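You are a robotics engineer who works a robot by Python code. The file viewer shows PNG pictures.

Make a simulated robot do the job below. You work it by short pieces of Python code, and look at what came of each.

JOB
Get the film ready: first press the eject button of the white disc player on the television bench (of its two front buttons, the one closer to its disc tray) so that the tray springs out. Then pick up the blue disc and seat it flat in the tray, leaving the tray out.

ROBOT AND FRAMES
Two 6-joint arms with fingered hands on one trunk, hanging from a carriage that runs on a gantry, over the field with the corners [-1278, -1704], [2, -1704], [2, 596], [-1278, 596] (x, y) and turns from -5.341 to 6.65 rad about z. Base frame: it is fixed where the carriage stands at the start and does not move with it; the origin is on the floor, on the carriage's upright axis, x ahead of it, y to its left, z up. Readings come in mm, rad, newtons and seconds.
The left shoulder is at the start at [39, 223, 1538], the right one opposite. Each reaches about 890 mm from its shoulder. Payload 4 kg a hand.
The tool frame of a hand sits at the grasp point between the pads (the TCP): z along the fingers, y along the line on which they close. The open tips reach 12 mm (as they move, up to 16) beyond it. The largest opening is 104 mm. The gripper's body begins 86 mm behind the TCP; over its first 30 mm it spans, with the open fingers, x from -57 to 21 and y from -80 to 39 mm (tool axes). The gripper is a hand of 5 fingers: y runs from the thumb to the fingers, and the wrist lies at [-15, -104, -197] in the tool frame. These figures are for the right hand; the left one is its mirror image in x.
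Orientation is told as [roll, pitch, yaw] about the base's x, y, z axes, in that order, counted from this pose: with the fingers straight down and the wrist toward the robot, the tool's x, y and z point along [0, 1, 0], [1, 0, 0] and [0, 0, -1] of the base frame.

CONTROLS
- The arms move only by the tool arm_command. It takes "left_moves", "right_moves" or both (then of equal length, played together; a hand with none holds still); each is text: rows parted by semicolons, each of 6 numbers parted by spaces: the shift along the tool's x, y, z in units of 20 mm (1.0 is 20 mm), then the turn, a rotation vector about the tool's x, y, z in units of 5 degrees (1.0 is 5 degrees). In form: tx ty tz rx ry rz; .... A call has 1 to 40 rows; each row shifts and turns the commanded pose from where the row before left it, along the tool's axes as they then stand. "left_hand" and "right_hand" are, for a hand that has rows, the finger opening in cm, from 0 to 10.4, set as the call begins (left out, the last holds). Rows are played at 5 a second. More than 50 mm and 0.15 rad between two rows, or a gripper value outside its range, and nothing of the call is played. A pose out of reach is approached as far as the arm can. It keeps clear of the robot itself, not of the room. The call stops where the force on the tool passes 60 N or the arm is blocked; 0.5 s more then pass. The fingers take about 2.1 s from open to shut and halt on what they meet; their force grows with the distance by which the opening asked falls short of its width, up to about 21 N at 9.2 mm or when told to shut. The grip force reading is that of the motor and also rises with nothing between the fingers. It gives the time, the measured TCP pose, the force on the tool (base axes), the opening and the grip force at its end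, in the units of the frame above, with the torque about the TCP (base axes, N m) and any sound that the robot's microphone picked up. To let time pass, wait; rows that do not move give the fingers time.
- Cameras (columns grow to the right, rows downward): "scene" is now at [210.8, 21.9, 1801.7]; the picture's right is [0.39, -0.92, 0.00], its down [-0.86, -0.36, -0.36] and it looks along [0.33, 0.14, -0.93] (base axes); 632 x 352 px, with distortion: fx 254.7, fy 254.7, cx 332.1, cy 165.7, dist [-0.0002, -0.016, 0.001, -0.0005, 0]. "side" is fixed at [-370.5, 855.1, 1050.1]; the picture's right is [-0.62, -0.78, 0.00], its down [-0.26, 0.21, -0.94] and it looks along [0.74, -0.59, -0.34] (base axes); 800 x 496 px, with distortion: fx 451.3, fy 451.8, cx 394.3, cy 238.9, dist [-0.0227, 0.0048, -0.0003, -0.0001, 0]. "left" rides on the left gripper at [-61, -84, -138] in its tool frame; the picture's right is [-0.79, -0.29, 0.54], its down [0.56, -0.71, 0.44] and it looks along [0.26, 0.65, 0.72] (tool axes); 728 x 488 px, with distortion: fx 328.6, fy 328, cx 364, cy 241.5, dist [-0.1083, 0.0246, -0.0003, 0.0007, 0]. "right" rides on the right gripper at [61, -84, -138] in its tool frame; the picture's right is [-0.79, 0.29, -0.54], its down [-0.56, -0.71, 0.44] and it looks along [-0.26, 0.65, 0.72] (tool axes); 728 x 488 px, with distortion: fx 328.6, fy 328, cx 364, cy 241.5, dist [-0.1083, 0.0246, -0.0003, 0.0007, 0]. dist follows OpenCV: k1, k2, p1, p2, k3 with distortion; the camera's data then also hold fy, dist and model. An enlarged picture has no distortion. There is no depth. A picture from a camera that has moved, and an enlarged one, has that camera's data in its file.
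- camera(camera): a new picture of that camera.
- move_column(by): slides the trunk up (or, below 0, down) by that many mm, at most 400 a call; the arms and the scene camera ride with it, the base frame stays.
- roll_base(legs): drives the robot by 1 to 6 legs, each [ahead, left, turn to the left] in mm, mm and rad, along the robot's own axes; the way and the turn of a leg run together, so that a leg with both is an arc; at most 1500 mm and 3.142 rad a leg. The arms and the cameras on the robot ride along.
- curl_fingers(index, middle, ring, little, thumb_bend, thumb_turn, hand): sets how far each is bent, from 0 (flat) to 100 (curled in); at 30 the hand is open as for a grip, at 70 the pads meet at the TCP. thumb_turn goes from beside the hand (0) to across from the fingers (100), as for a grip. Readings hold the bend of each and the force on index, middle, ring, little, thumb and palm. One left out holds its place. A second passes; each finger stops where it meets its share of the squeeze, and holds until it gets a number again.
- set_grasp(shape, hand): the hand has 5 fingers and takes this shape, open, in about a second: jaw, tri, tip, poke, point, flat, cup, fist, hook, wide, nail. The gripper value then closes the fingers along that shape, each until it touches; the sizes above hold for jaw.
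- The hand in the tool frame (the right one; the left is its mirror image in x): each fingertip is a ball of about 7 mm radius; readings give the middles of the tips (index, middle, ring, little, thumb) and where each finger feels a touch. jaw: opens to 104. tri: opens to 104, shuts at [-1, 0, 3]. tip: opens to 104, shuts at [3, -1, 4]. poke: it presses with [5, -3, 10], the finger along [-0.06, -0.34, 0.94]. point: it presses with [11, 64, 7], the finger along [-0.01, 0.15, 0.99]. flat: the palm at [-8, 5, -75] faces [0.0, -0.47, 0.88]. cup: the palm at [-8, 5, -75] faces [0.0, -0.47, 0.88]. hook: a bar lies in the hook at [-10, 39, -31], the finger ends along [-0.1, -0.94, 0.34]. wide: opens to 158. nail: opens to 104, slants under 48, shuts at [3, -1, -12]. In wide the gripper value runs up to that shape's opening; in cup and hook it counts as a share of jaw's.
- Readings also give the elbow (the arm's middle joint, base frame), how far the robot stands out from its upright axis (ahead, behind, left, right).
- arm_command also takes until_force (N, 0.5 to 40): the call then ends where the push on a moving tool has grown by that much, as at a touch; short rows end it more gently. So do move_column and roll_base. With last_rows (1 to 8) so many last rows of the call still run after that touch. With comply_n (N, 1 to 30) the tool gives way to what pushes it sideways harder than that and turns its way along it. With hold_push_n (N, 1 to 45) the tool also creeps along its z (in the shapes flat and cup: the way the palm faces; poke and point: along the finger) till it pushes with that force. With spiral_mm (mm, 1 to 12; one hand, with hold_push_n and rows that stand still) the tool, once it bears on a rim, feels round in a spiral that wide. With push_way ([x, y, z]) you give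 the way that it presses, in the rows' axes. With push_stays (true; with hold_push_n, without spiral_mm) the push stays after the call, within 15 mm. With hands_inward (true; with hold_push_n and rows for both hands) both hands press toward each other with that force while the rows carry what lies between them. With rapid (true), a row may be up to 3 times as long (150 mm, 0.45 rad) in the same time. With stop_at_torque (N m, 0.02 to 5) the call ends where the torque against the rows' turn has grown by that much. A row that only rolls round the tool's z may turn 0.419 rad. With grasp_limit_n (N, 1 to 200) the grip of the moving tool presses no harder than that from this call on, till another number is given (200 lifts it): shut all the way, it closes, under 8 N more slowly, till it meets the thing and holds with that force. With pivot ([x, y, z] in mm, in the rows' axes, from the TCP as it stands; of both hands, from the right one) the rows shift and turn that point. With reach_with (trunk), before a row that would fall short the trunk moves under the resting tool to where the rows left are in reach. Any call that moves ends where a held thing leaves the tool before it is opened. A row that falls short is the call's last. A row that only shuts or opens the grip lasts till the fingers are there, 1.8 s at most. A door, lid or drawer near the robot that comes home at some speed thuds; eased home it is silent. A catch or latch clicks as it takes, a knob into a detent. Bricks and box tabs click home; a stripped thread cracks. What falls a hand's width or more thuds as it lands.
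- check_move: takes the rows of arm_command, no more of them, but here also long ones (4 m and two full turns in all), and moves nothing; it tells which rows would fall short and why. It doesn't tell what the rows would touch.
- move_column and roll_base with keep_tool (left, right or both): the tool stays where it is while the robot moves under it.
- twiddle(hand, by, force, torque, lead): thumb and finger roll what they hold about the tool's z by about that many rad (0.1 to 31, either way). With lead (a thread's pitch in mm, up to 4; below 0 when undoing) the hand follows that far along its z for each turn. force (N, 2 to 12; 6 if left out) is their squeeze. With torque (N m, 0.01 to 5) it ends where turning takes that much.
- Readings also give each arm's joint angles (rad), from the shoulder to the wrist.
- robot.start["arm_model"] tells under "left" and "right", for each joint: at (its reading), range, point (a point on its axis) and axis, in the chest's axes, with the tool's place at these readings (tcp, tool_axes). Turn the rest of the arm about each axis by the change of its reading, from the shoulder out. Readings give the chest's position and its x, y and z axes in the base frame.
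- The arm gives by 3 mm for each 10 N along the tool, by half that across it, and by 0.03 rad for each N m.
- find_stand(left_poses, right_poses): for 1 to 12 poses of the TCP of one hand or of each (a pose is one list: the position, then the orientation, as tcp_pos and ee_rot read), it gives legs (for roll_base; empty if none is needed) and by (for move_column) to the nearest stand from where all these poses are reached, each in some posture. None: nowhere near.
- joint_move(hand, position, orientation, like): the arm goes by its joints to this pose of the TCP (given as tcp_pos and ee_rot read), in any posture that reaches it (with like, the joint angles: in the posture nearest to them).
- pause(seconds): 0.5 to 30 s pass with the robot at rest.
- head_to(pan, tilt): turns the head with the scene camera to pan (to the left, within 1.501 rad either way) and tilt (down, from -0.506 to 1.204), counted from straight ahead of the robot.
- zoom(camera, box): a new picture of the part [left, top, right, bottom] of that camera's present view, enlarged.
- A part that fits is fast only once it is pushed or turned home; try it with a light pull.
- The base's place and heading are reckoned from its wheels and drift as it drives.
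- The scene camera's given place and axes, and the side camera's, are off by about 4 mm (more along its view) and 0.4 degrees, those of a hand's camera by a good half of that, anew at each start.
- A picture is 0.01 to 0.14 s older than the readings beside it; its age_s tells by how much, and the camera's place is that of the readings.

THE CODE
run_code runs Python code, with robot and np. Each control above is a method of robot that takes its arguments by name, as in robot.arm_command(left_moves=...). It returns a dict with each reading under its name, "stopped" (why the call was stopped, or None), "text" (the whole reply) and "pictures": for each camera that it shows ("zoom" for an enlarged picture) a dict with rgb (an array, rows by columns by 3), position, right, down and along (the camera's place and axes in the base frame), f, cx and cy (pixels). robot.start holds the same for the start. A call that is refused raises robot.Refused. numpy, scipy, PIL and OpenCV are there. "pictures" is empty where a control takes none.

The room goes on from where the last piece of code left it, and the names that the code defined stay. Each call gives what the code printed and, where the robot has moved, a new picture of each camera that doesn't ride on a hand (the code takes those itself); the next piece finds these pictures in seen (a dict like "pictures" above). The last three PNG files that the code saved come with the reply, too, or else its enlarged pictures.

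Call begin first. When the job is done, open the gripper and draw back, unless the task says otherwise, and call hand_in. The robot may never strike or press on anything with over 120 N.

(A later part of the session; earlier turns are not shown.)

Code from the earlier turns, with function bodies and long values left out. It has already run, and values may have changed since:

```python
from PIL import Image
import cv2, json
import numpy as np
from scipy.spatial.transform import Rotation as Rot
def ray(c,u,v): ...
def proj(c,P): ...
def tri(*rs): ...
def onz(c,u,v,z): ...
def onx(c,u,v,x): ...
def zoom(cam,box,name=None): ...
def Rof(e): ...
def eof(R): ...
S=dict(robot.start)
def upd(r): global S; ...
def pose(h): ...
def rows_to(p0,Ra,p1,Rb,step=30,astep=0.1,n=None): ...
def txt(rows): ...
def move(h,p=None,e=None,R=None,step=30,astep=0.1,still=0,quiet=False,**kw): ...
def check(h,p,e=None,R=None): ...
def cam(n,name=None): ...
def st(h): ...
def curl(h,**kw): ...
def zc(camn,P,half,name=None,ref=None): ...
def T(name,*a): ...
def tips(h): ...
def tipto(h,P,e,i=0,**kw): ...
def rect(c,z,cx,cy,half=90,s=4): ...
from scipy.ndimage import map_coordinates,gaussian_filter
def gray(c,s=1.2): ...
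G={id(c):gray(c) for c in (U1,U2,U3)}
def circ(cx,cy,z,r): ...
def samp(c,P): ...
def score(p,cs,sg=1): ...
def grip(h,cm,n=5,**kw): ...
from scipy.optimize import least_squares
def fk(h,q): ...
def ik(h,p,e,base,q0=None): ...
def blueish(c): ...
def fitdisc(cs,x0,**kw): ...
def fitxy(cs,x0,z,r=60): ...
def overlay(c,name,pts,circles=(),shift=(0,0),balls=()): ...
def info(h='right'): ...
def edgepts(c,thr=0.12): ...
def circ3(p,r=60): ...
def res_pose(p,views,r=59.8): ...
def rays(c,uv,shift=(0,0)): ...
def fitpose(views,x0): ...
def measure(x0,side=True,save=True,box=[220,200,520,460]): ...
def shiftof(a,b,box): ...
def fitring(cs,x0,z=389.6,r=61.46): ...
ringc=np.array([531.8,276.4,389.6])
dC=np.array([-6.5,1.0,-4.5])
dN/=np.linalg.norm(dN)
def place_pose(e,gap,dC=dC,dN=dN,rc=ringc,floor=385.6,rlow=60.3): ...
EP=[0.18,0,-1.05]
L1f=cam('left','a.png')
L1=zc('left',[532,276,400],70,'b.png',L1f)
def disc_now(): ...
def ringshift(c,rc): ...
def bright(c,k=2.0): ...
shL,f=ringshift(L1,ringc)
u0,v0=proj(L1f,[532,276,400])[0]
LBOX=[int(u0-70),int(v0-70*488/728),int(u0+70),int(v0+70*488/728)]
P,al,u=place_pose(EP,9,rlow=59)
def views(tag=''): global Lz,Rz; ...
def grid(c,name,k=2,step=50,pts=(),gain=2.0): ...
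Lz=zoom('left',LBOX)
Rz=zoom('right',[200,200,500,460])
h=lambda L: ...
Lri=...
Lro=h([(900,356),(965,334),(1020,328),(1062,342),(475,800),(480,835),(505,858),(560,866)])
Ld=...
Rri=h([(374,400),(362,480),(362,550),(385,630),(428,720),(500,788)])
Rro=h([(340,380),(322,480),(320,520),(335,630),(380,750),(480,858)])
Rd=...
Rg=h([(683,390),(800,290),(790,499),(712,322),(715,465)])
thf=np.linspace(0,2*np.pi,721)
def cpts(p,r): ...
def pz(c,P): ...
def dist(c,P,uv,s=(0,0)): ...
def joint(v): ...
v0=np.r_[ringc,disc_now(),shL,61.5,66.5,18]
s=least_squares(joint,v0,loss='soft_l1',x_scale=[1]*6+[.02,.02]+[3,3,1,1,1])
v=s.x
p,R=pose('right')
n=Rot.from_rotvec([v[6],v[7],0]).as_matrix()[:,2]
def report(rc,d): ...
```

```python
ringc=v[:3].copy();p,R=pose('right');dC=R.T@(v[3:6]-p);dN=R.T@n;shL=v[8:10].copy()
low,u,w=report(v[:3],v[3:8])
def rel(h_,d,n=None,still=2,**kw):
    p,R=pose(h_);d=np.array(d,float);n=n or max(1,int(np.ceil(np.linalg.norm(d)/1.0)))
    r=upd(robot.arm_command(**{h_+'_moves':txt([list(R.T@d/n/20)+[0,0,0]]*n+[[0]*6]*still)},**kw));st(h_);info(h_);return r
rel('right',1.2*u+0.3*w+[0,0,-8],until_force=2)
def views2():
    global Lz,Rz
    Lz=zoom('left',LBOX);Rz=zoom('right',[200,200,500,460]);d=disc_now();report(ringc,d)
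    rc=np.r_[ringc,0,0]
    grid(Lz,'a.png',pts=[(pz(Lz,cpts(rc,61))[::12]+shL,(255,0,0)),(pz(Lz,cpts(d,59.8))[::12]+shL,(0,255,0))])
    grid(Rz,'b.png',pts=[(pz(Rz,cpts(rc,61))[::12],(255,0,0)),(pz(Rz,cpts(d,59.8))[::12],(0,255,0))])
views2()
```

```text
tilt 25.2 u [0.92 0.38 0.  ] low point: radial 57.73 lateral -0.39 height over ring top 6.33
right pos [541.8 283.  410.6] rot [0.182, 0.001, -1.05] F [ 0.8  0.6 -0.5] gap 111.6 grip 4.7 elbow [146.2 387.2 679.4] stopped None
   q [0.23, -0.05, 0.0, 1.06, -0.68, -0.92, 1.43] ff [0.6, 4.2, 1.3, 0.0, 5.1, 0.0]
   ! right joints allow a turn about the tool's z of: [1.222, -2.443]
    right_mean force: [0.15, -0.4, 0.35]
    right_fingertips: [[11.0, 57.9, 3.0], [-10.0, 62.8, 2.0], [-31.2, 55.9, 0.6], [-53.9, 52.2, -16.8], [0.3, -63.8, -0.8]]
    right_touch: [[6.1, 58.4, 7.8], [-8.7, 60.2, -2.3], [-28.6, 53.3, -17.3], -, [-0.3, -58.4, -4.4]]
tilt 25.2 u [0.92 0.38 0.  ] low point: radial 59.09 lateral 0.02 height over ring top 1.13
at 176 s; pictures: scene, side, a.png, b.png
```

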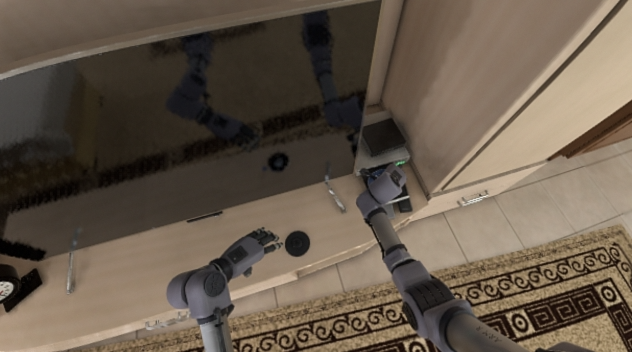

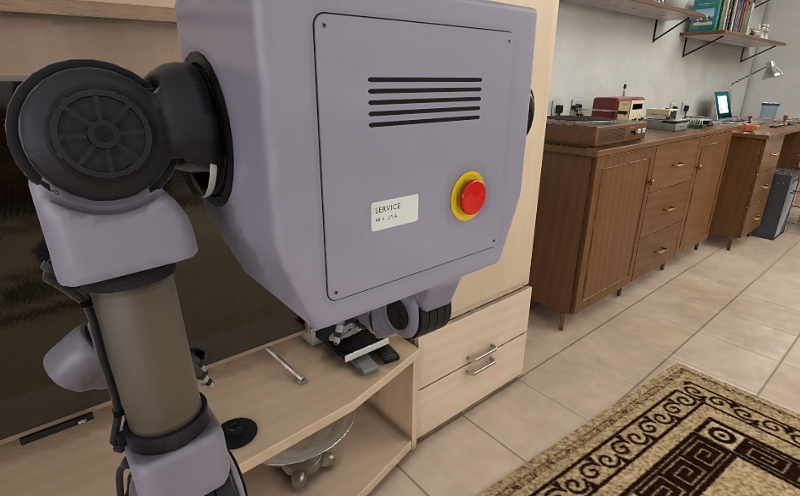

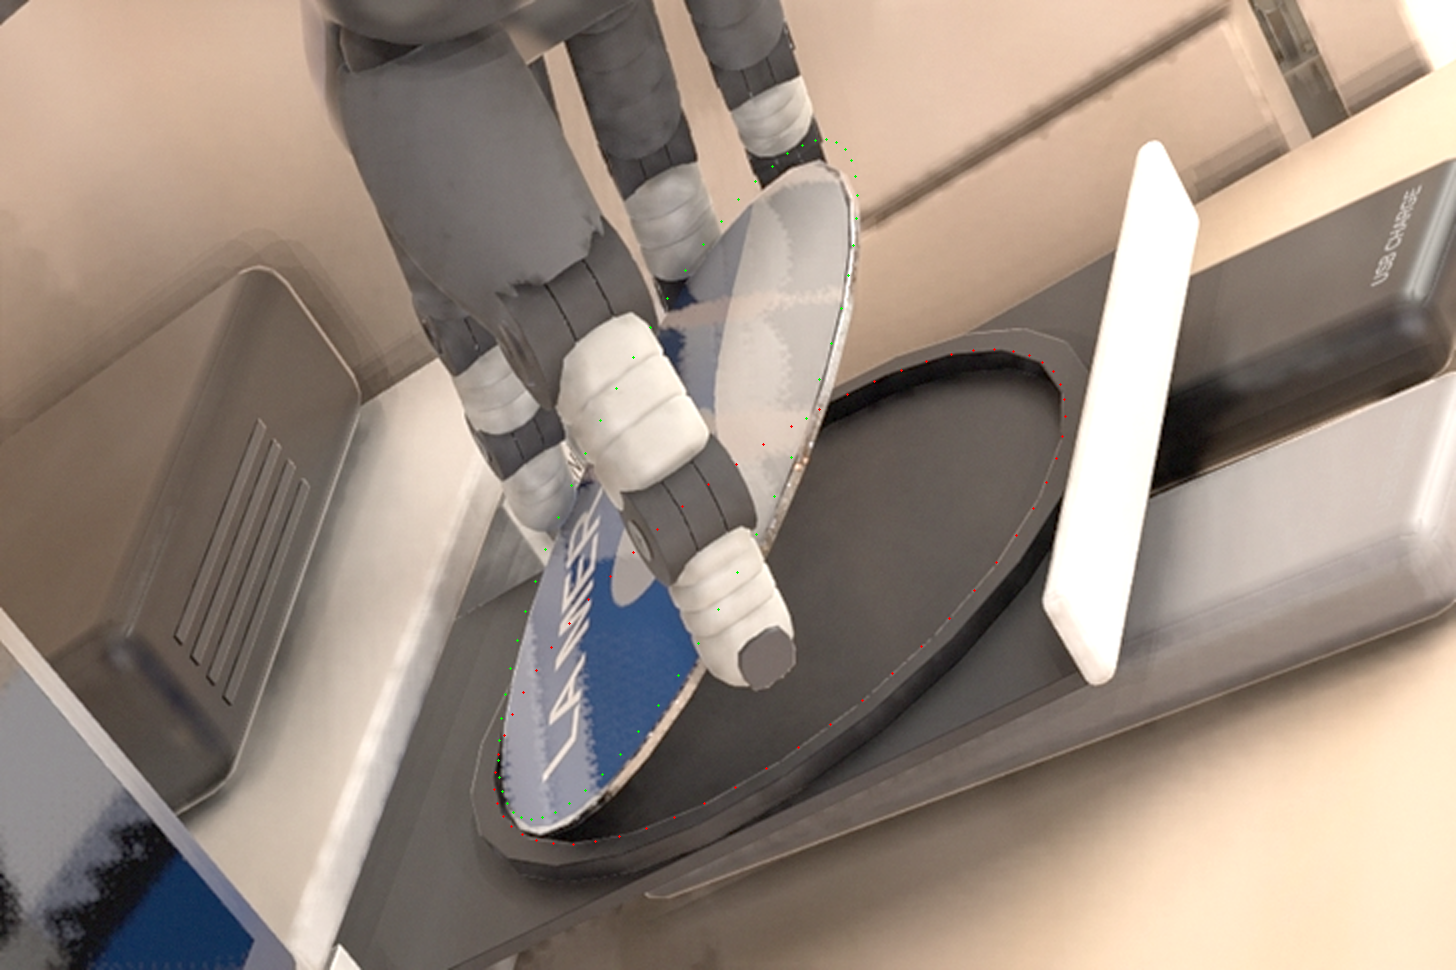

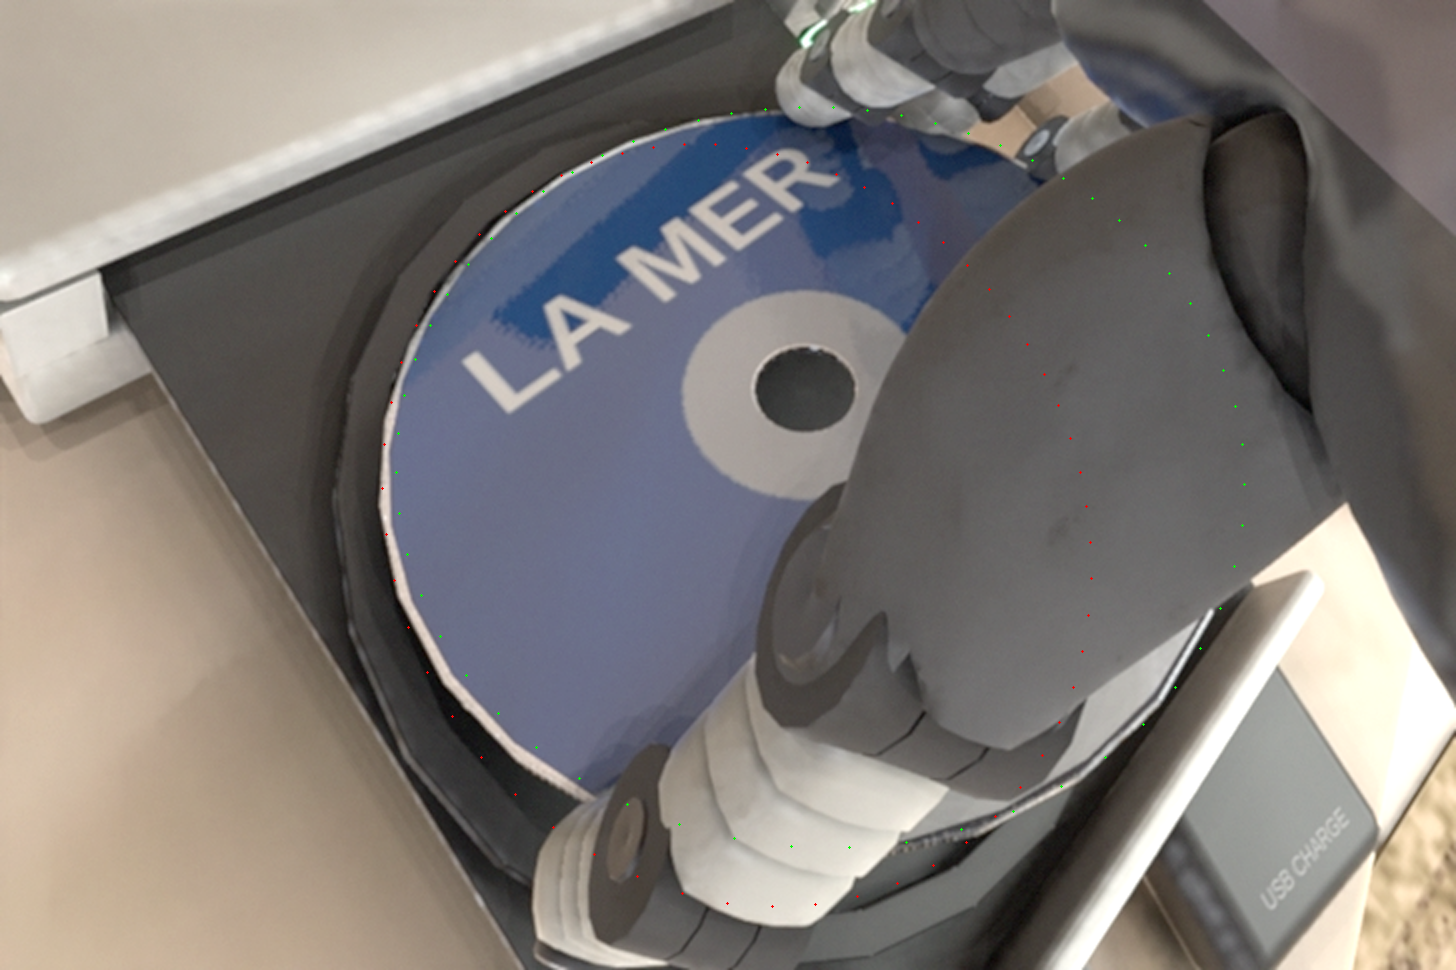

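```python
rel('right',[0,0,-2],n=3,until_force=2)
Lz0=zoom('left',LBOX);Rz0=zoom('right',[200,200,500,460])
print('in-hand shift',shiftof(Rz,Rz0,[220,60,430,220]),'left view shift',shiftof(Lz,Lz0,[330,200,420,360]))
curl('right',index=19,ring=17,little=8);st('right');info()
r=upd(robot.pause(seconds=0.5));st('right');info()
Lz=zoom('left',LBOX);Rz=zoom('right',[200,200,500,460])
print('in-hand shift',shiftof(Rz0,Rz,[220,60,430,220]))
grid(Lz,'a.png');grid(Rz,'b.png')
```

```text
right pos [541.8 283.  408.2] rot [0.182, 0.001, -1.05] F [ 0.1  0.6 -0.1] gap 111.7 grip 5.1 elbow [146.6 388.5 681.6] stopped None
   q [0.23, -0.05, 0.0, 1.05, -0.68, -0.91, 1.44] ff [0.9, 4.1, 1.3, 0.1, 5.2, 0.0]
   ! right joints allow a turn about the tool's z of: [1.222, -2.443]
    right_mean force: [0.29, 0.09, 0.29]
    right_fingertips: [[11.0, 57.9, 3.0], [-10.0, 62.8, 2.0], [-31.2, 55.9, 0.6], [-53.9, 52.2, -16.8], [0.3, -63.8, -0.8]]
    right_touch: [[7.5, 57.8, 7.9], [-8.9, 60.8, -1.9], [-29.7, 52.9, -16.5], -, [-0.4, -58.1, -2.9]]
in-hand shift [ 0.22 -1.06] left view shift [4.11 5.2 ]
{'index': 19, 'ring': 17, 'little': 8} bend [30.0, 28.0, 25.0, 25.0, 15.0, 97.0] tips [[11.7, 58.0, 3.0], [-10.0, 62.8, 2.0], [-31.8, 66.1, -1.8], [-56.1, 60.4, -22.2], [0.3, -63.8, -0.8]]
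right pos [541.9 283.  408.2] rot [0.182, 0.001, -1.05] F [-0.1  0.3  0.7] gap 106.9 grip 6.4 elbow [146.6 388.5 681.6] stopped None
   q [0.23, -0.05, 0.0, 1.05, -0.68, -0.91, 1.44] ff [1.4, 5.1, 0.1, 0.0, 5.6, 0.1]
    right_mean force: [0.16, -0.12, 0.27]
    right_fingertips: [[11.7, 58.0, 3.0], [-10.0, 62.8, 2.0], [-31.8, 66.1, -1.8], [-56.1, 60.4, -22.2], [0.3, -63.8, -0.8]]
    right_touch: [[7.9, 57.6, 7.8], [-8.7, 60.2, -1.9], -, -, [0.1, -57.9, -4.0]]
right pos [541.9 283.  408.2] rot [0.182, 0.001, -1.05] F [0.  0.1 0.1] gap 106.9 grip 6.2 elbow [146.6 388.5 681.6] stopped None
   q [0.23, -0.05, 0.0, 1.05, -0.68, -0.91, 1.44] ff [1.7, 5.1, 0.0, 0.1, 5.6, 0.0]
    right_mean force: [0.49, -0.33, 0.52]
    right_fingertips: [[11.7, 58.0, 3.0], [-10.0, 62.8, 2.0], [-31.4, 67.6, -2.3], [-55.7, 61.5, -23.0], [0.3, -63.8, -0.8]]
    right_touch: [[7.3, 56.8, 7.6], [-9.4, 59.8, -2.4], -, -, [-0.1, -58.3, -5.0]]
in-hand shift [0.39 0.55]
at 178 s; pictures: scene, side, a.png, b.png
```

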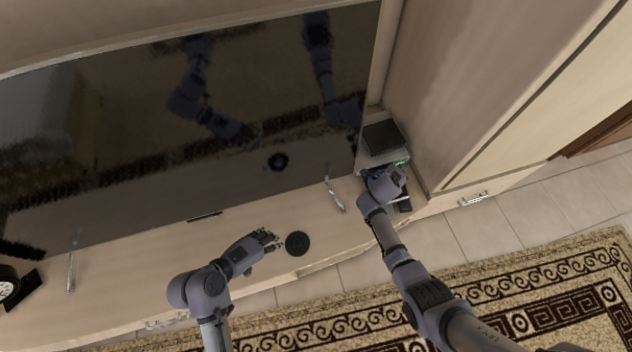

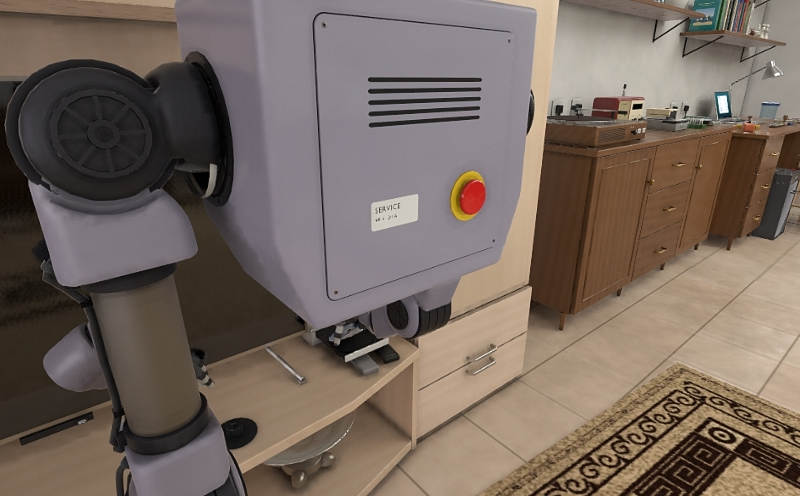

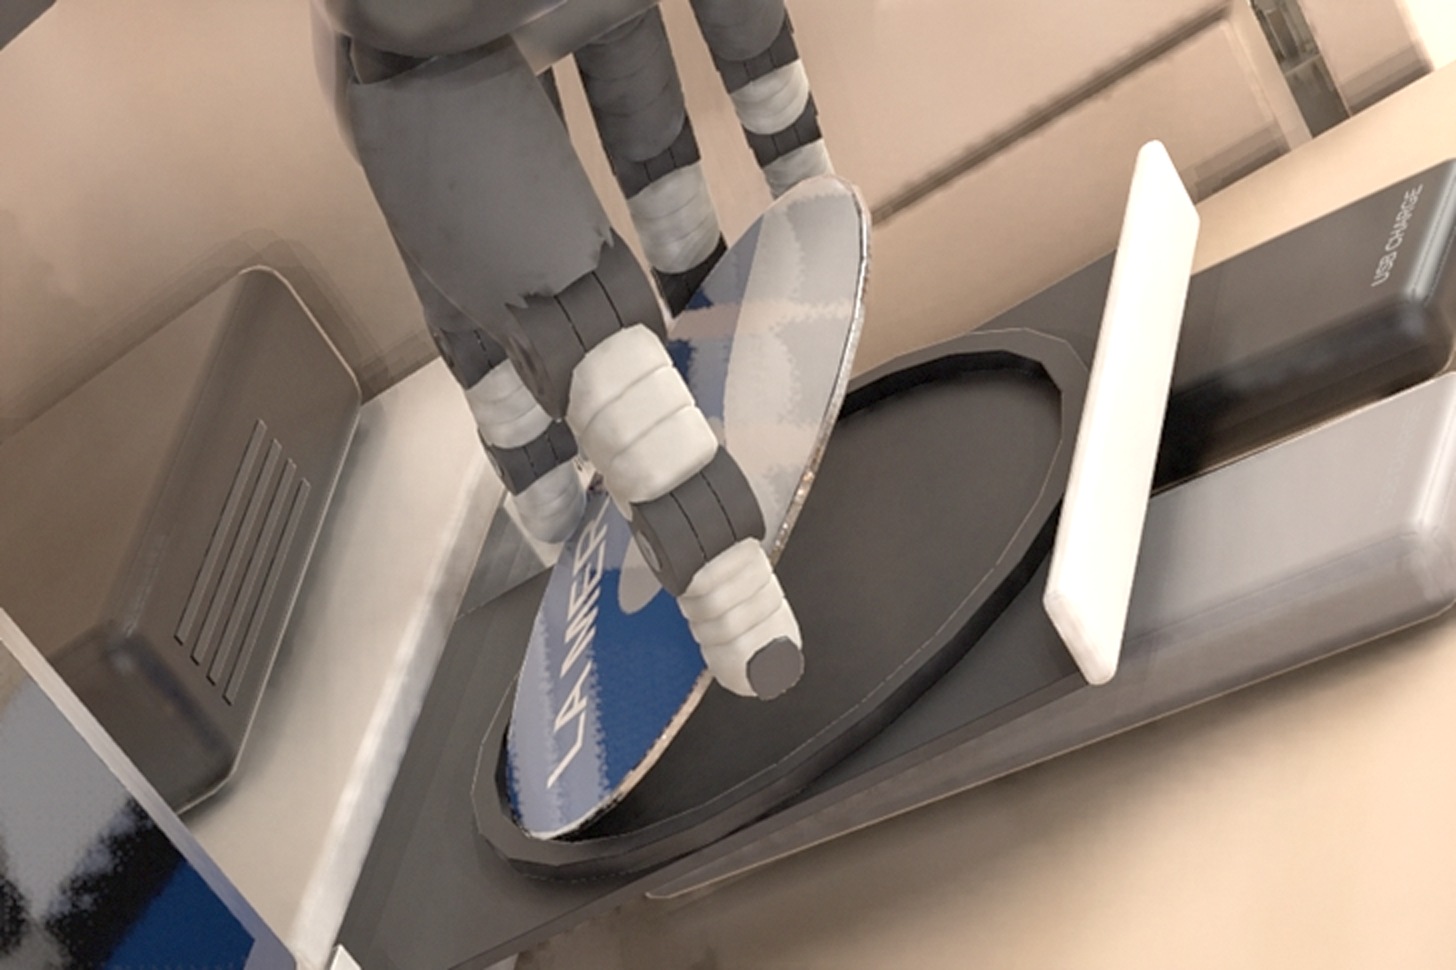

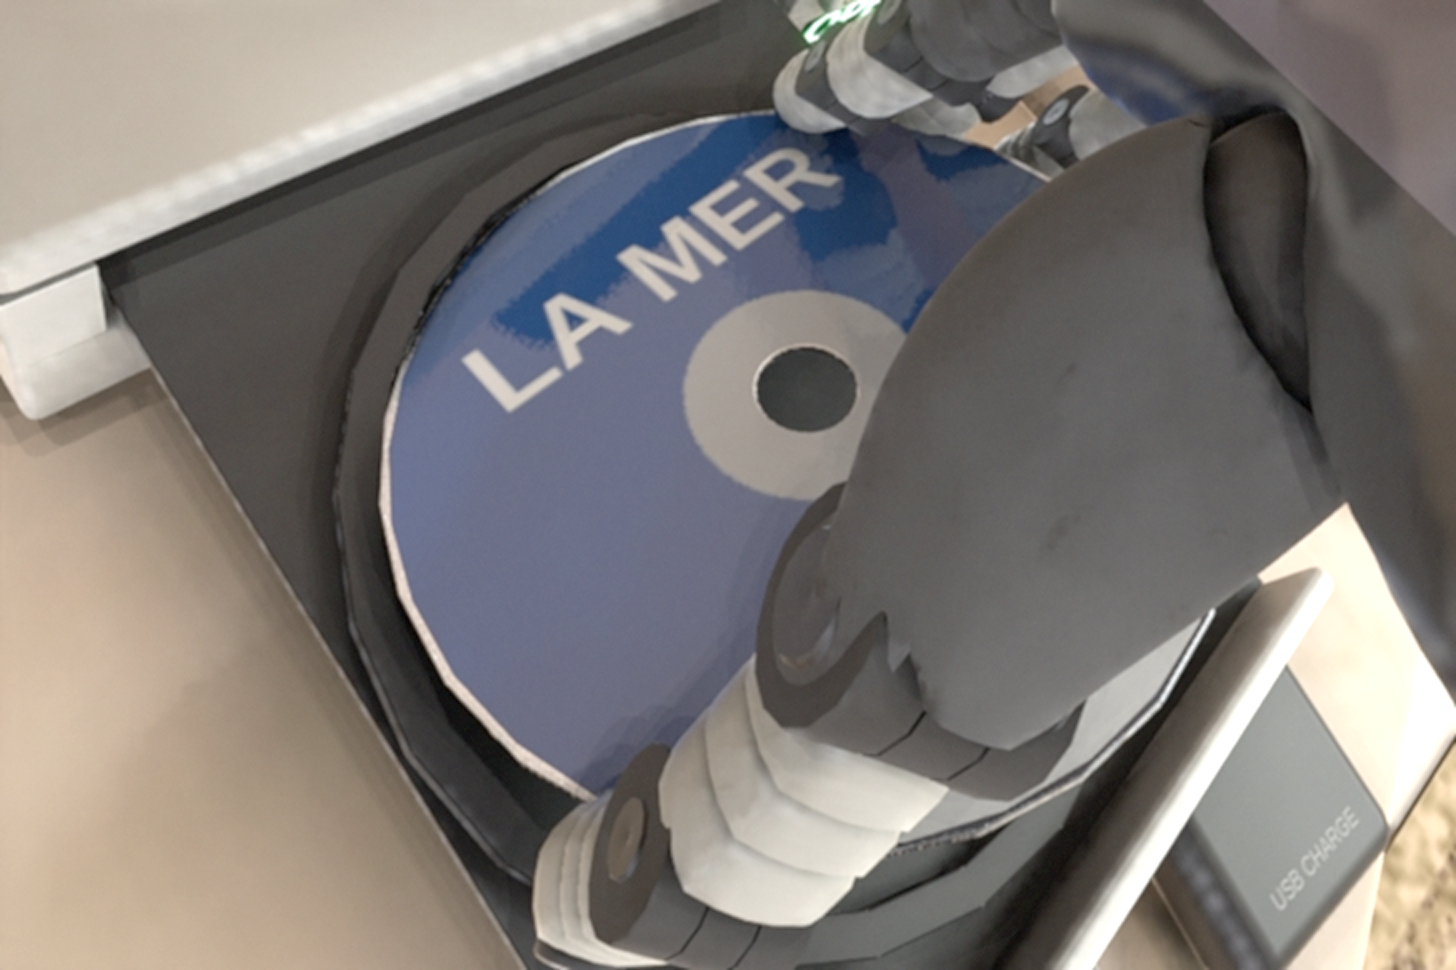

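```python
r=upd(robot.pause(seconds=1.0));info();print(S['right_bend'],S['right_finger forces'])
curl('right',index=17,ring=15,little=5);st('right');info()
r=upd(robot.pause(seconds=1.0));st('right');info();print(S['right_bend'])
Lz=zoom('left',LBOX);Rz=zoom('right',[200,200,500,460])
print('in-hand shift',shiftof(Rz0,Rz,[220,60,430,220]))
grid(Lz,'a.png');grid(Rz,'b.png')
```

```text
right_mean force: [0.05, -0.15, 0.57]
    right_fingertips: [[11.7, 58.0, 3.0], [-10.0, 62.8, 2.0], [-31.4, 67.6, -2.3], [-55.7, 61.5, -23.0], [0.3, -63.8, -0.8]]
    right_touch: [[7.8, 56.5, 7.9], [-9.0, 59.9, -1.7], -, -, [0.0, -57.6, -3.8]]
[30.0, 28.0, 24.0, 23.0, 15.0, 97.0] [1.6, 5.1, 0.0, 0.0, 5.7, 0.0]
{'index': 17, 'ring': 15, 'little': 5} bend [30.0, 28.0, 18.0, 17.0, 15.0, 97.0] tips [[11.7, 58.0, 3.0], [-10.0, 62.8, 2.0], [-33.5, 76.0, -6.1], [-57.2, 64.8, -25.6], [0.0, -63.9, -1.5]]
right pos [541.9 283.  408.2] rot [0.182, 0.001, -1.05] F [ 1.4 -0.4  0.4] gap 106.9 grip 5.4 elbow [146.6 388.5 681.6] stopped None
   q [0.23, -0.05, 0.0, 1.05, -0.68, -0.91, 1.44] ff [1.6, 5.0, 0.1, 0.1, 5.4, 0.1]
    right_mean force: [-0.28, 0.12, 0.23]
    right_fingertips: [[11.7, 58.0, 3.0], [-10.0, 62.8, 2.0], [-33.5, 76.0, -6.1], [-57.2, 64.8, -25.6], [0.0, -63.9, -1.5]]
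    right_touch: [[7.8, 56.6, 8.1], [-8.4, 59.8, -2.3], -, -, [0.4, -57.6, -4.7]]
right pos [541.9 282.8 408.2] rot [0.182, 0.001, -1.05] F [-0.4  1.1  0.5] gap 107.7 grip 4.1 elbow [146.6 388.5 681.6] stopped None
   q [0.23, -0.05, 0.0, 1.05, -0.68, -0.91, 1.44] ff [1.5, 4.1, 0.1, 0.0, 3.8, 0.0]
    right_mean force: [0.13, -0.04, 0.44]
    right_fingertips: [[11.1, 56.8, 4.5], [-10.0, 62.8, 2.0], [-33.0, 77.0, -7.4], [-56.7, 64.8, -25.3], [-0.2, -64.6, -2.9]]
    right_touch: [[7.4, 56.0, 7.9], [-8.2, 58.8, -0.5], -, -, [0.2, -58.3, -4.1]]
[31.0, 28.0, 17.0, 17.0, 10.0, 97.0]
in-hand shift [-0.28  2.63]
at 181 s; pictures: scene, side, a.png, b.png
```

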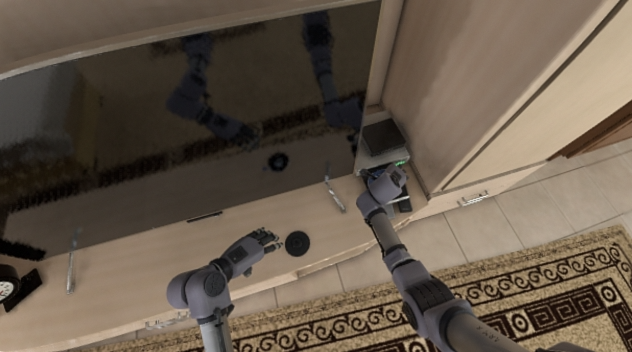

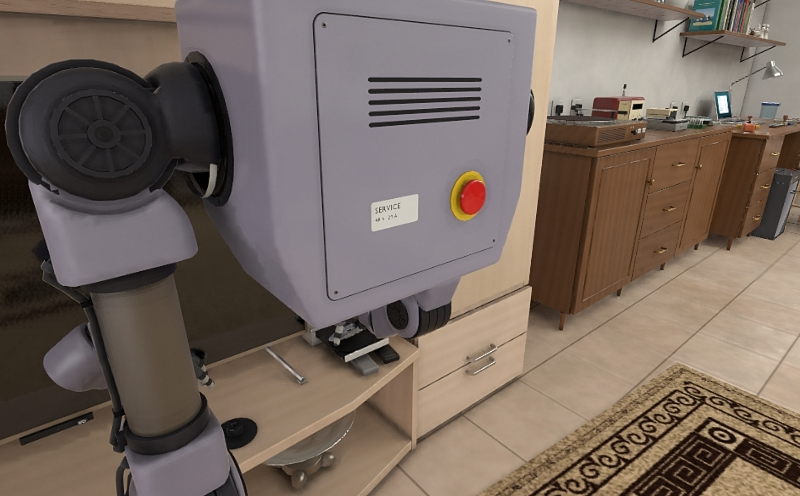

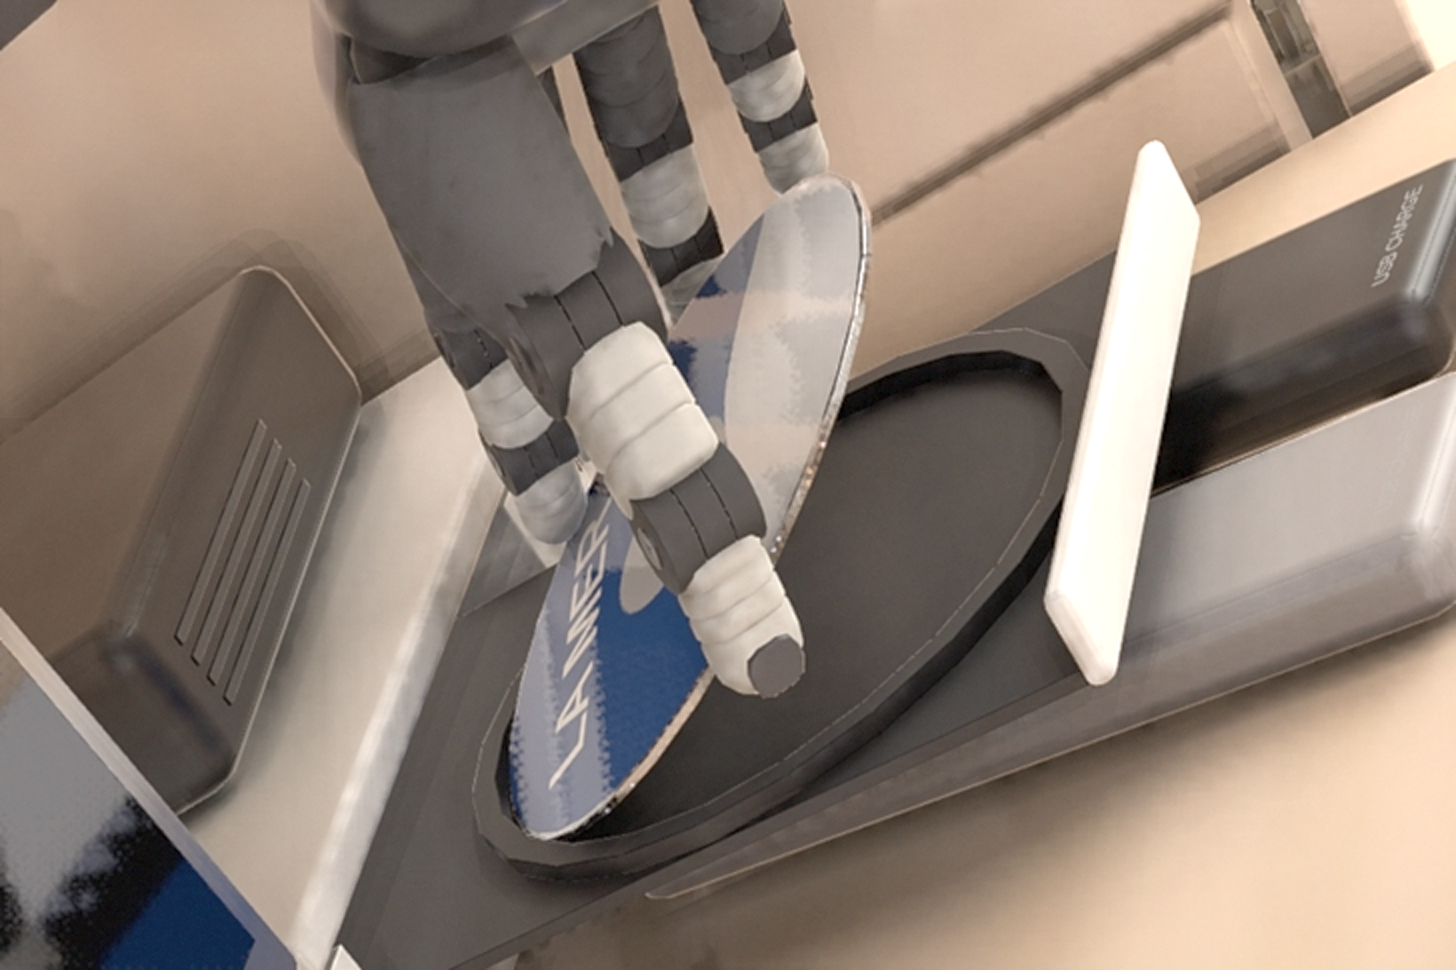

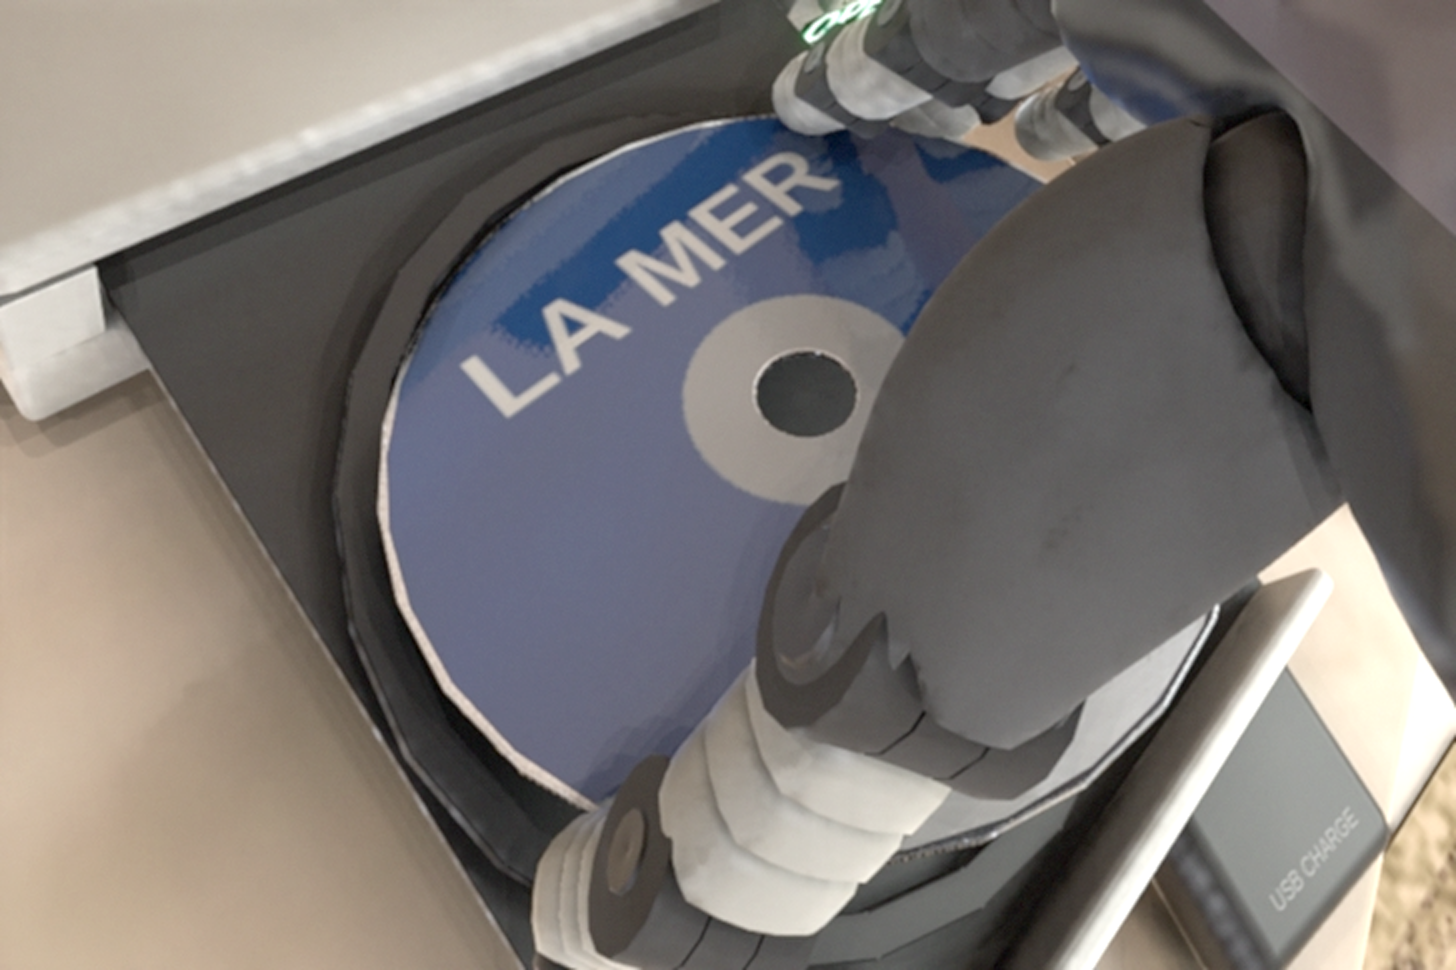

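```python
p,R=pose('right');low,u,w=report(ringc,disc_now());piv=R.T@(low-p)+np.array([0,0,1.]);print(piv)
ax=R.T@(-w)
print(ax)
r=upd(robot.arm_command(right_moves=txt([[0,0,0]+list(ax*0.2)]*5+[[0]*6]*2),pivot=[float(a) for a in piv],until_force=2.5));st('right');info()
print(tips('right'))
Lz=zoom('left',LBOX);Rz=zoom('right',[200,200,500,460])
print('in-hand shift',shiftof(Rz0,Rz,[220,60,430,220]))
grid(Lz,'a.png');grid(Rz,'b.png')
```

```text
tilt 25.2 u [0.92 0.38 0.  ] low point: radial 59.11 lateral -0.21 height over ring top -1.27
[43.1   8.98 31.17]
[-0.12  0.99 -0.02]
right pos [540.6 282.  403.4] rot [0.26, -0.011, -1.052] F [ 0.  -0.8  0.4] gap 107.8 grip 5.2 elbow [133.7 384.5 674.6] stopped None
   q [0.19, -0.04, 0.0, 1.07, -0.68, -0.82, 1.5] ff [1.6, 4.2, 0.0, 0.0, 3.9, 0.0]
   ! right joints allow a turn about the tool's z of: [1.396, -2.443]
    right_mean force: [0.52, -0.1, 0.47]
    right_fingertips: [[11.1, 56.8, 4.5], [-10.0, 62.8, 2.0], [-33.0, 77.0, -7.4], [-56.7, 64.8, -25.3], [-0.2, -64.6, -2.9]]
    right_touch: [[8.1, 55.8, 7.8], [-9.5, 58.7, -1.1], -, -, [-0.2, -58.2, -4.5]]
[[579.09 238.56 402.53]
 [563.82 222.89 399.59]
 [549.44 198.37 402.91]
 [519.44 195.43 413.99]
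 [507.74 337.66 405.44]]
in-hand shift [0.33 2.51]
at 183 s; pictures: scene, side, a.png, b.png
```

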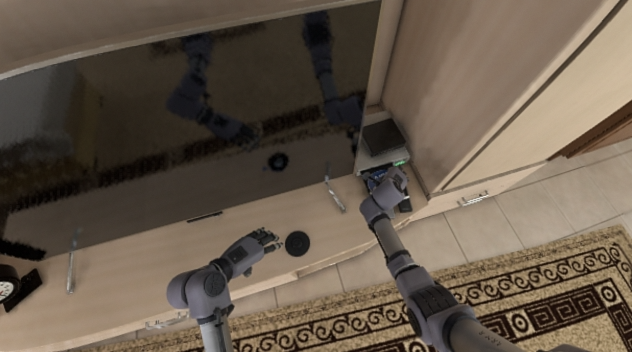

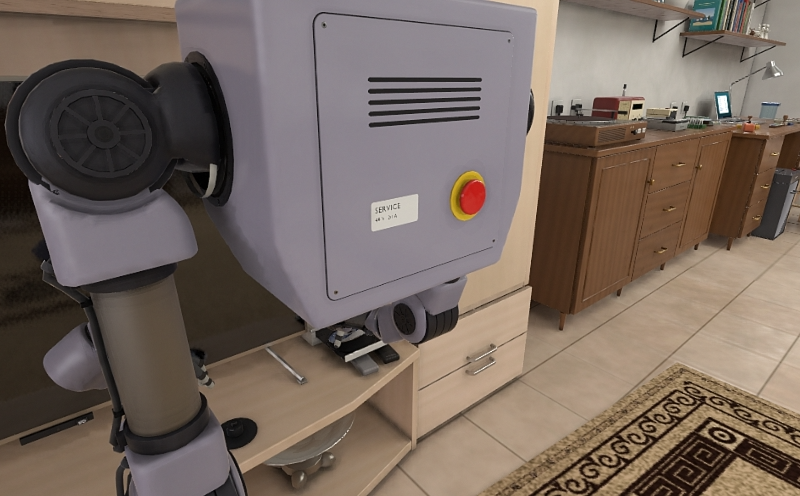

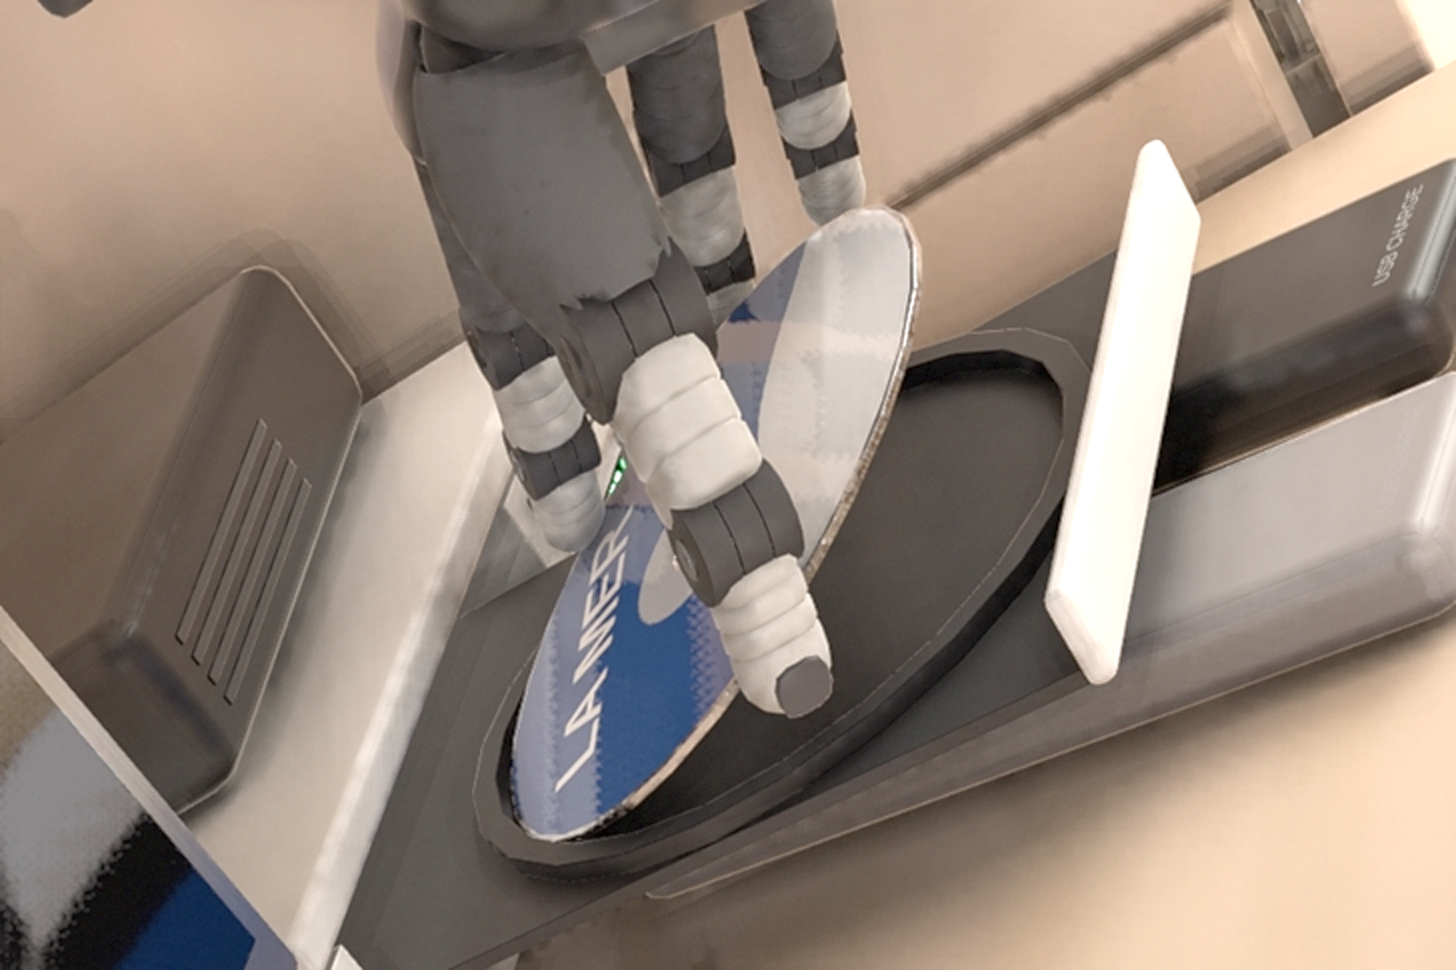

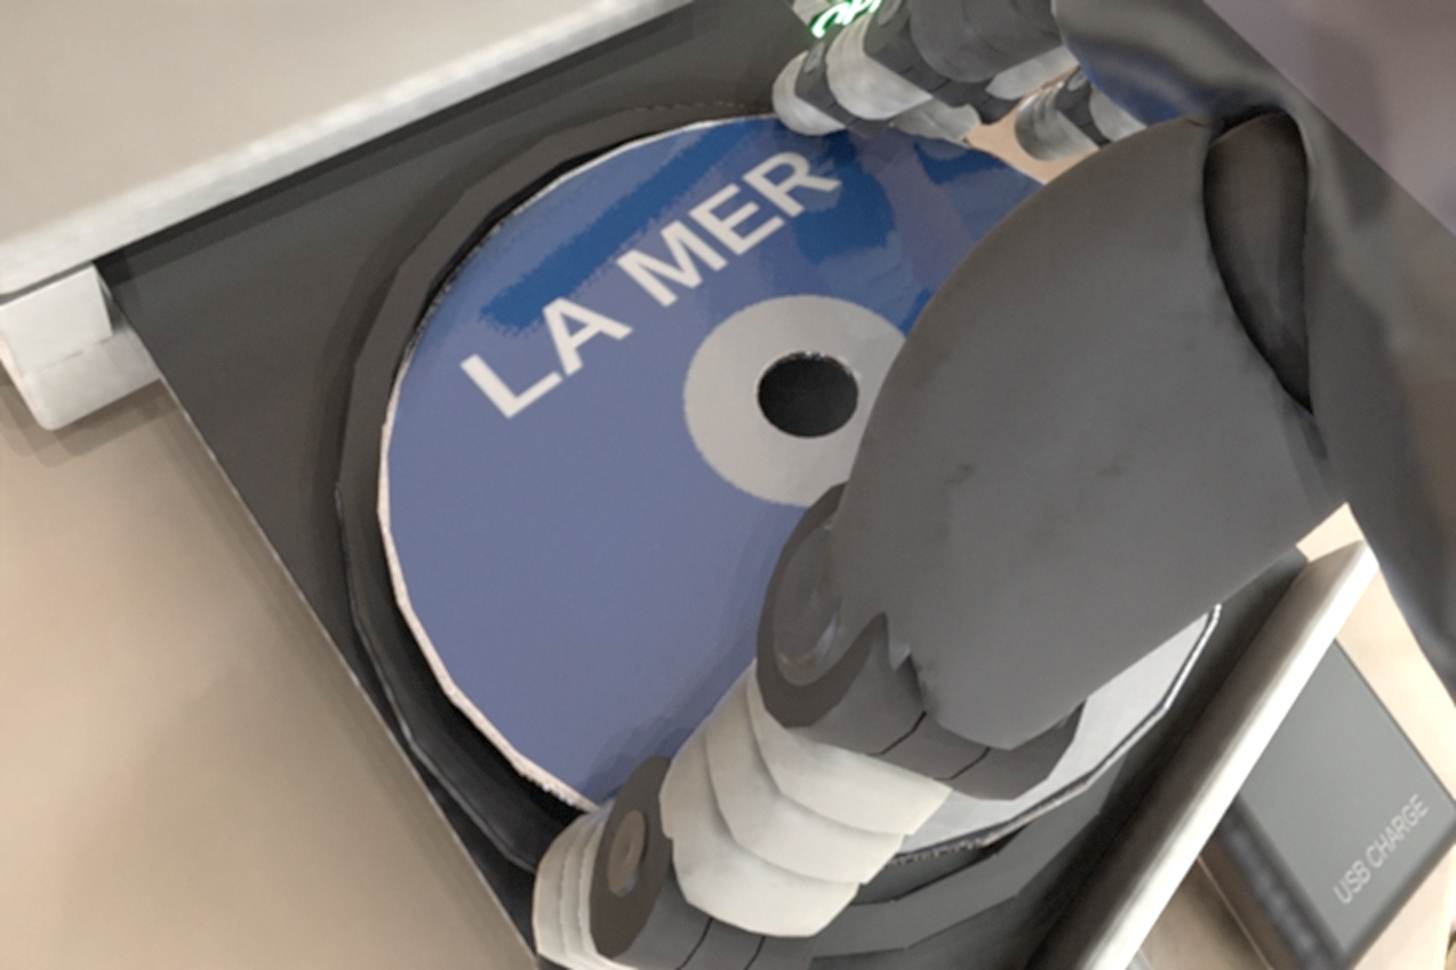

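```python
Lri=h([(920,364),(965,353),(1003,350),(1040,363),(1060,395),(1061,440),(1037,505),(986,580),(921,652),(851,712),(771,767),(701,806),(636,831),(576,842),(531,837),(504,815),(496,785),(502,748)])
Ld=h([(514,780),(515,730),(527,680),(556,620),(590,552),(725,322),(760,283),(800,245),(850,212),(880,209),(903,222),(912,260),(908,310),(885,390),(850,475),(812,555),(725,690),(680,748),(630,800),(590,826),(555,836),(526,824)])
Rri=h([(600,148),(550,168),(490,212),(435,290),(395,615),(420,675),(450,725),(520,800)])
Rro=h([(700,102),(610,115),(520,152),(440,222),(385,305),(345,430),(338,490),(355,605),(415,748),(520,862),(910,950),(1020,895)])
Rd=h([(775,118),(700,127),(620,153),(560,182),(500,224),(450,284),(410,365),(390,440),(388,510),(410,602),(448,676),(510,745),(598,803),(985,152),(1040,184),(1213,615),(1165,700),(1100,762),(1000,828),(920,848)])
Rg=h([(684,396),(802,295),(792,505),(713,328),(716,471)])
def joint2(v):
    c=dict(Lz);c['position']=Lz['position']+v[13]*(Lz['position']-ringc)/np.linalg.norm(Lz['position']-ringc)
    rc=np.r_[v[:3],0,0];d=v[3:8];s=v[8:10];ri,ro,rg=v[10:13]
    return np.r_[dist(c,cpts(rc,ri),Lri,s),dist(c,cpts(rc,ro),Lro,s),dist(c,cpts(d,59.7),Ld,s),
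      dist(Rz,cpts(rc,ri),Rri),dist(Rz,cpts(rc,ro),Rro),dist(Rz,cpts(d,59.7),Rd),dist(Rz,cpts(d,rg),Rg),(v[2]-389)*.5,(ri-61.5)*1,v[13]*.1]
v0=np.r_[ringc,disc_now(),shL,61.5,66.5,18,0]
s=least_squares(joint2,v0,loss='soft_l1',x_scale=[1]*6+[.02,.02]+[3,3,1,1,1,3]);v=s.x
print('ring',v[:3],'disc',v[3:6],np.degrees(v[6:8]),'shift',v[8:10],'radii',v[10:],'rms',np.sqrt((s.fun**2).mean()))
low,u,w=report(v[:3],v[3:8])
print('centre if laid flat about low edge, minus ring centre',(low-60*u-v[:3])[:2])
```

```text
ring [531.32 276.04 389.53] disc [534.34 278.35 407.46] [-7.69 18.89] shift [-1.21 22.88] radii [62.11 67.11 18.2  14.33] rms 1.1848255745584455
tilt 20.4 u [0.93 0.38 0.  ] low point: radial 59.91 lateral 1.0 height over ring top -2.98
centre if laid flat about low edge, minus ring centre [-0.46  0.89]
at 183 s; pictures: none, as the robot has not moved
```

```python
rel('right',[0.4,-0.6,0],n=1)
r=grip('right',13.6,n=8);st('right');info()
Lz=zoom('left',LBOX);Rz=zoom('right',[200,200,500,460])
grid(Lz,'a.png');grid(Rz,'b.png')
```

```text
right pos [540.1 280.1 401.8] rot [0.258, -0.009, -1.05] F [0.1 0.  0.2] gap 107.8 grip 4.9 elbow [132.  383.4 675.8] stopped None
   q [0.19, -0.04, 0.0, 1.07, -0.68, -0.82, 1.5] ff [1.7, 4.2, 0.0, 0.2, 4.1, 0.0]
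   ! right joints allow a turn about the tool's z of: [1.396, -2.443]
    right_mean force: [-0.02, 0.77, 0.41]
    right_fingertips: [[11.3, 56.0, 3.5], [-10.0, 62.8, 2.0], [-33.0, 77.0, -7.4], [-56.7, 64.8, -25.3], [0.0, -65.5, -1.6]]
    right_touch: [[8.7, 55.6, 8.0], [-9.1, 59.0, -1.3], -, -, [0.4, -59.1, -5.7]]
13.6 gap 136.7 grip 0.0 [[13.2, 73.9, -6.7], [-10.9, 76.2, -6.7], [-33.2, 75.0, -10.0], [-58.1, 69.4, -29.7], [0.1, -75.8, -7.7]] [21.0, 21.0, 19.0, 9.0, 0.0, 96.0] [0.0, 0.0, 0.1, 0.1, 0.1, 0.0]
right pos [540.  280.1 401.7] rot [0.258, -0.009, -1.052] F [-0.4 -0.3 -0.1] gap 136.7 grip 0.0 elbow [132.  383.4 675.8] stopped None
   q [0.19, -0.04, 0.0, 1.07, -0.68, -0.82, 1.5] ff [0.0, 0.0, 0.1, 0.1, 0.1, 0.0]
   ! right joints allow a turn about the tool's z of: [1.396, -2.443]
    right_mean force: [0.04, 0.28, 0.15]
    right_fingertips: [[13.2, 73.9, -6.7], [-10.9, 76.2, -6.7], [-33.2, 75.0, -10.0], [-58.1, 69.4, -29.7], [0.1, -75.8, -7.7]]
at 187 s; pictures: scene, side, a.png, b.png
```

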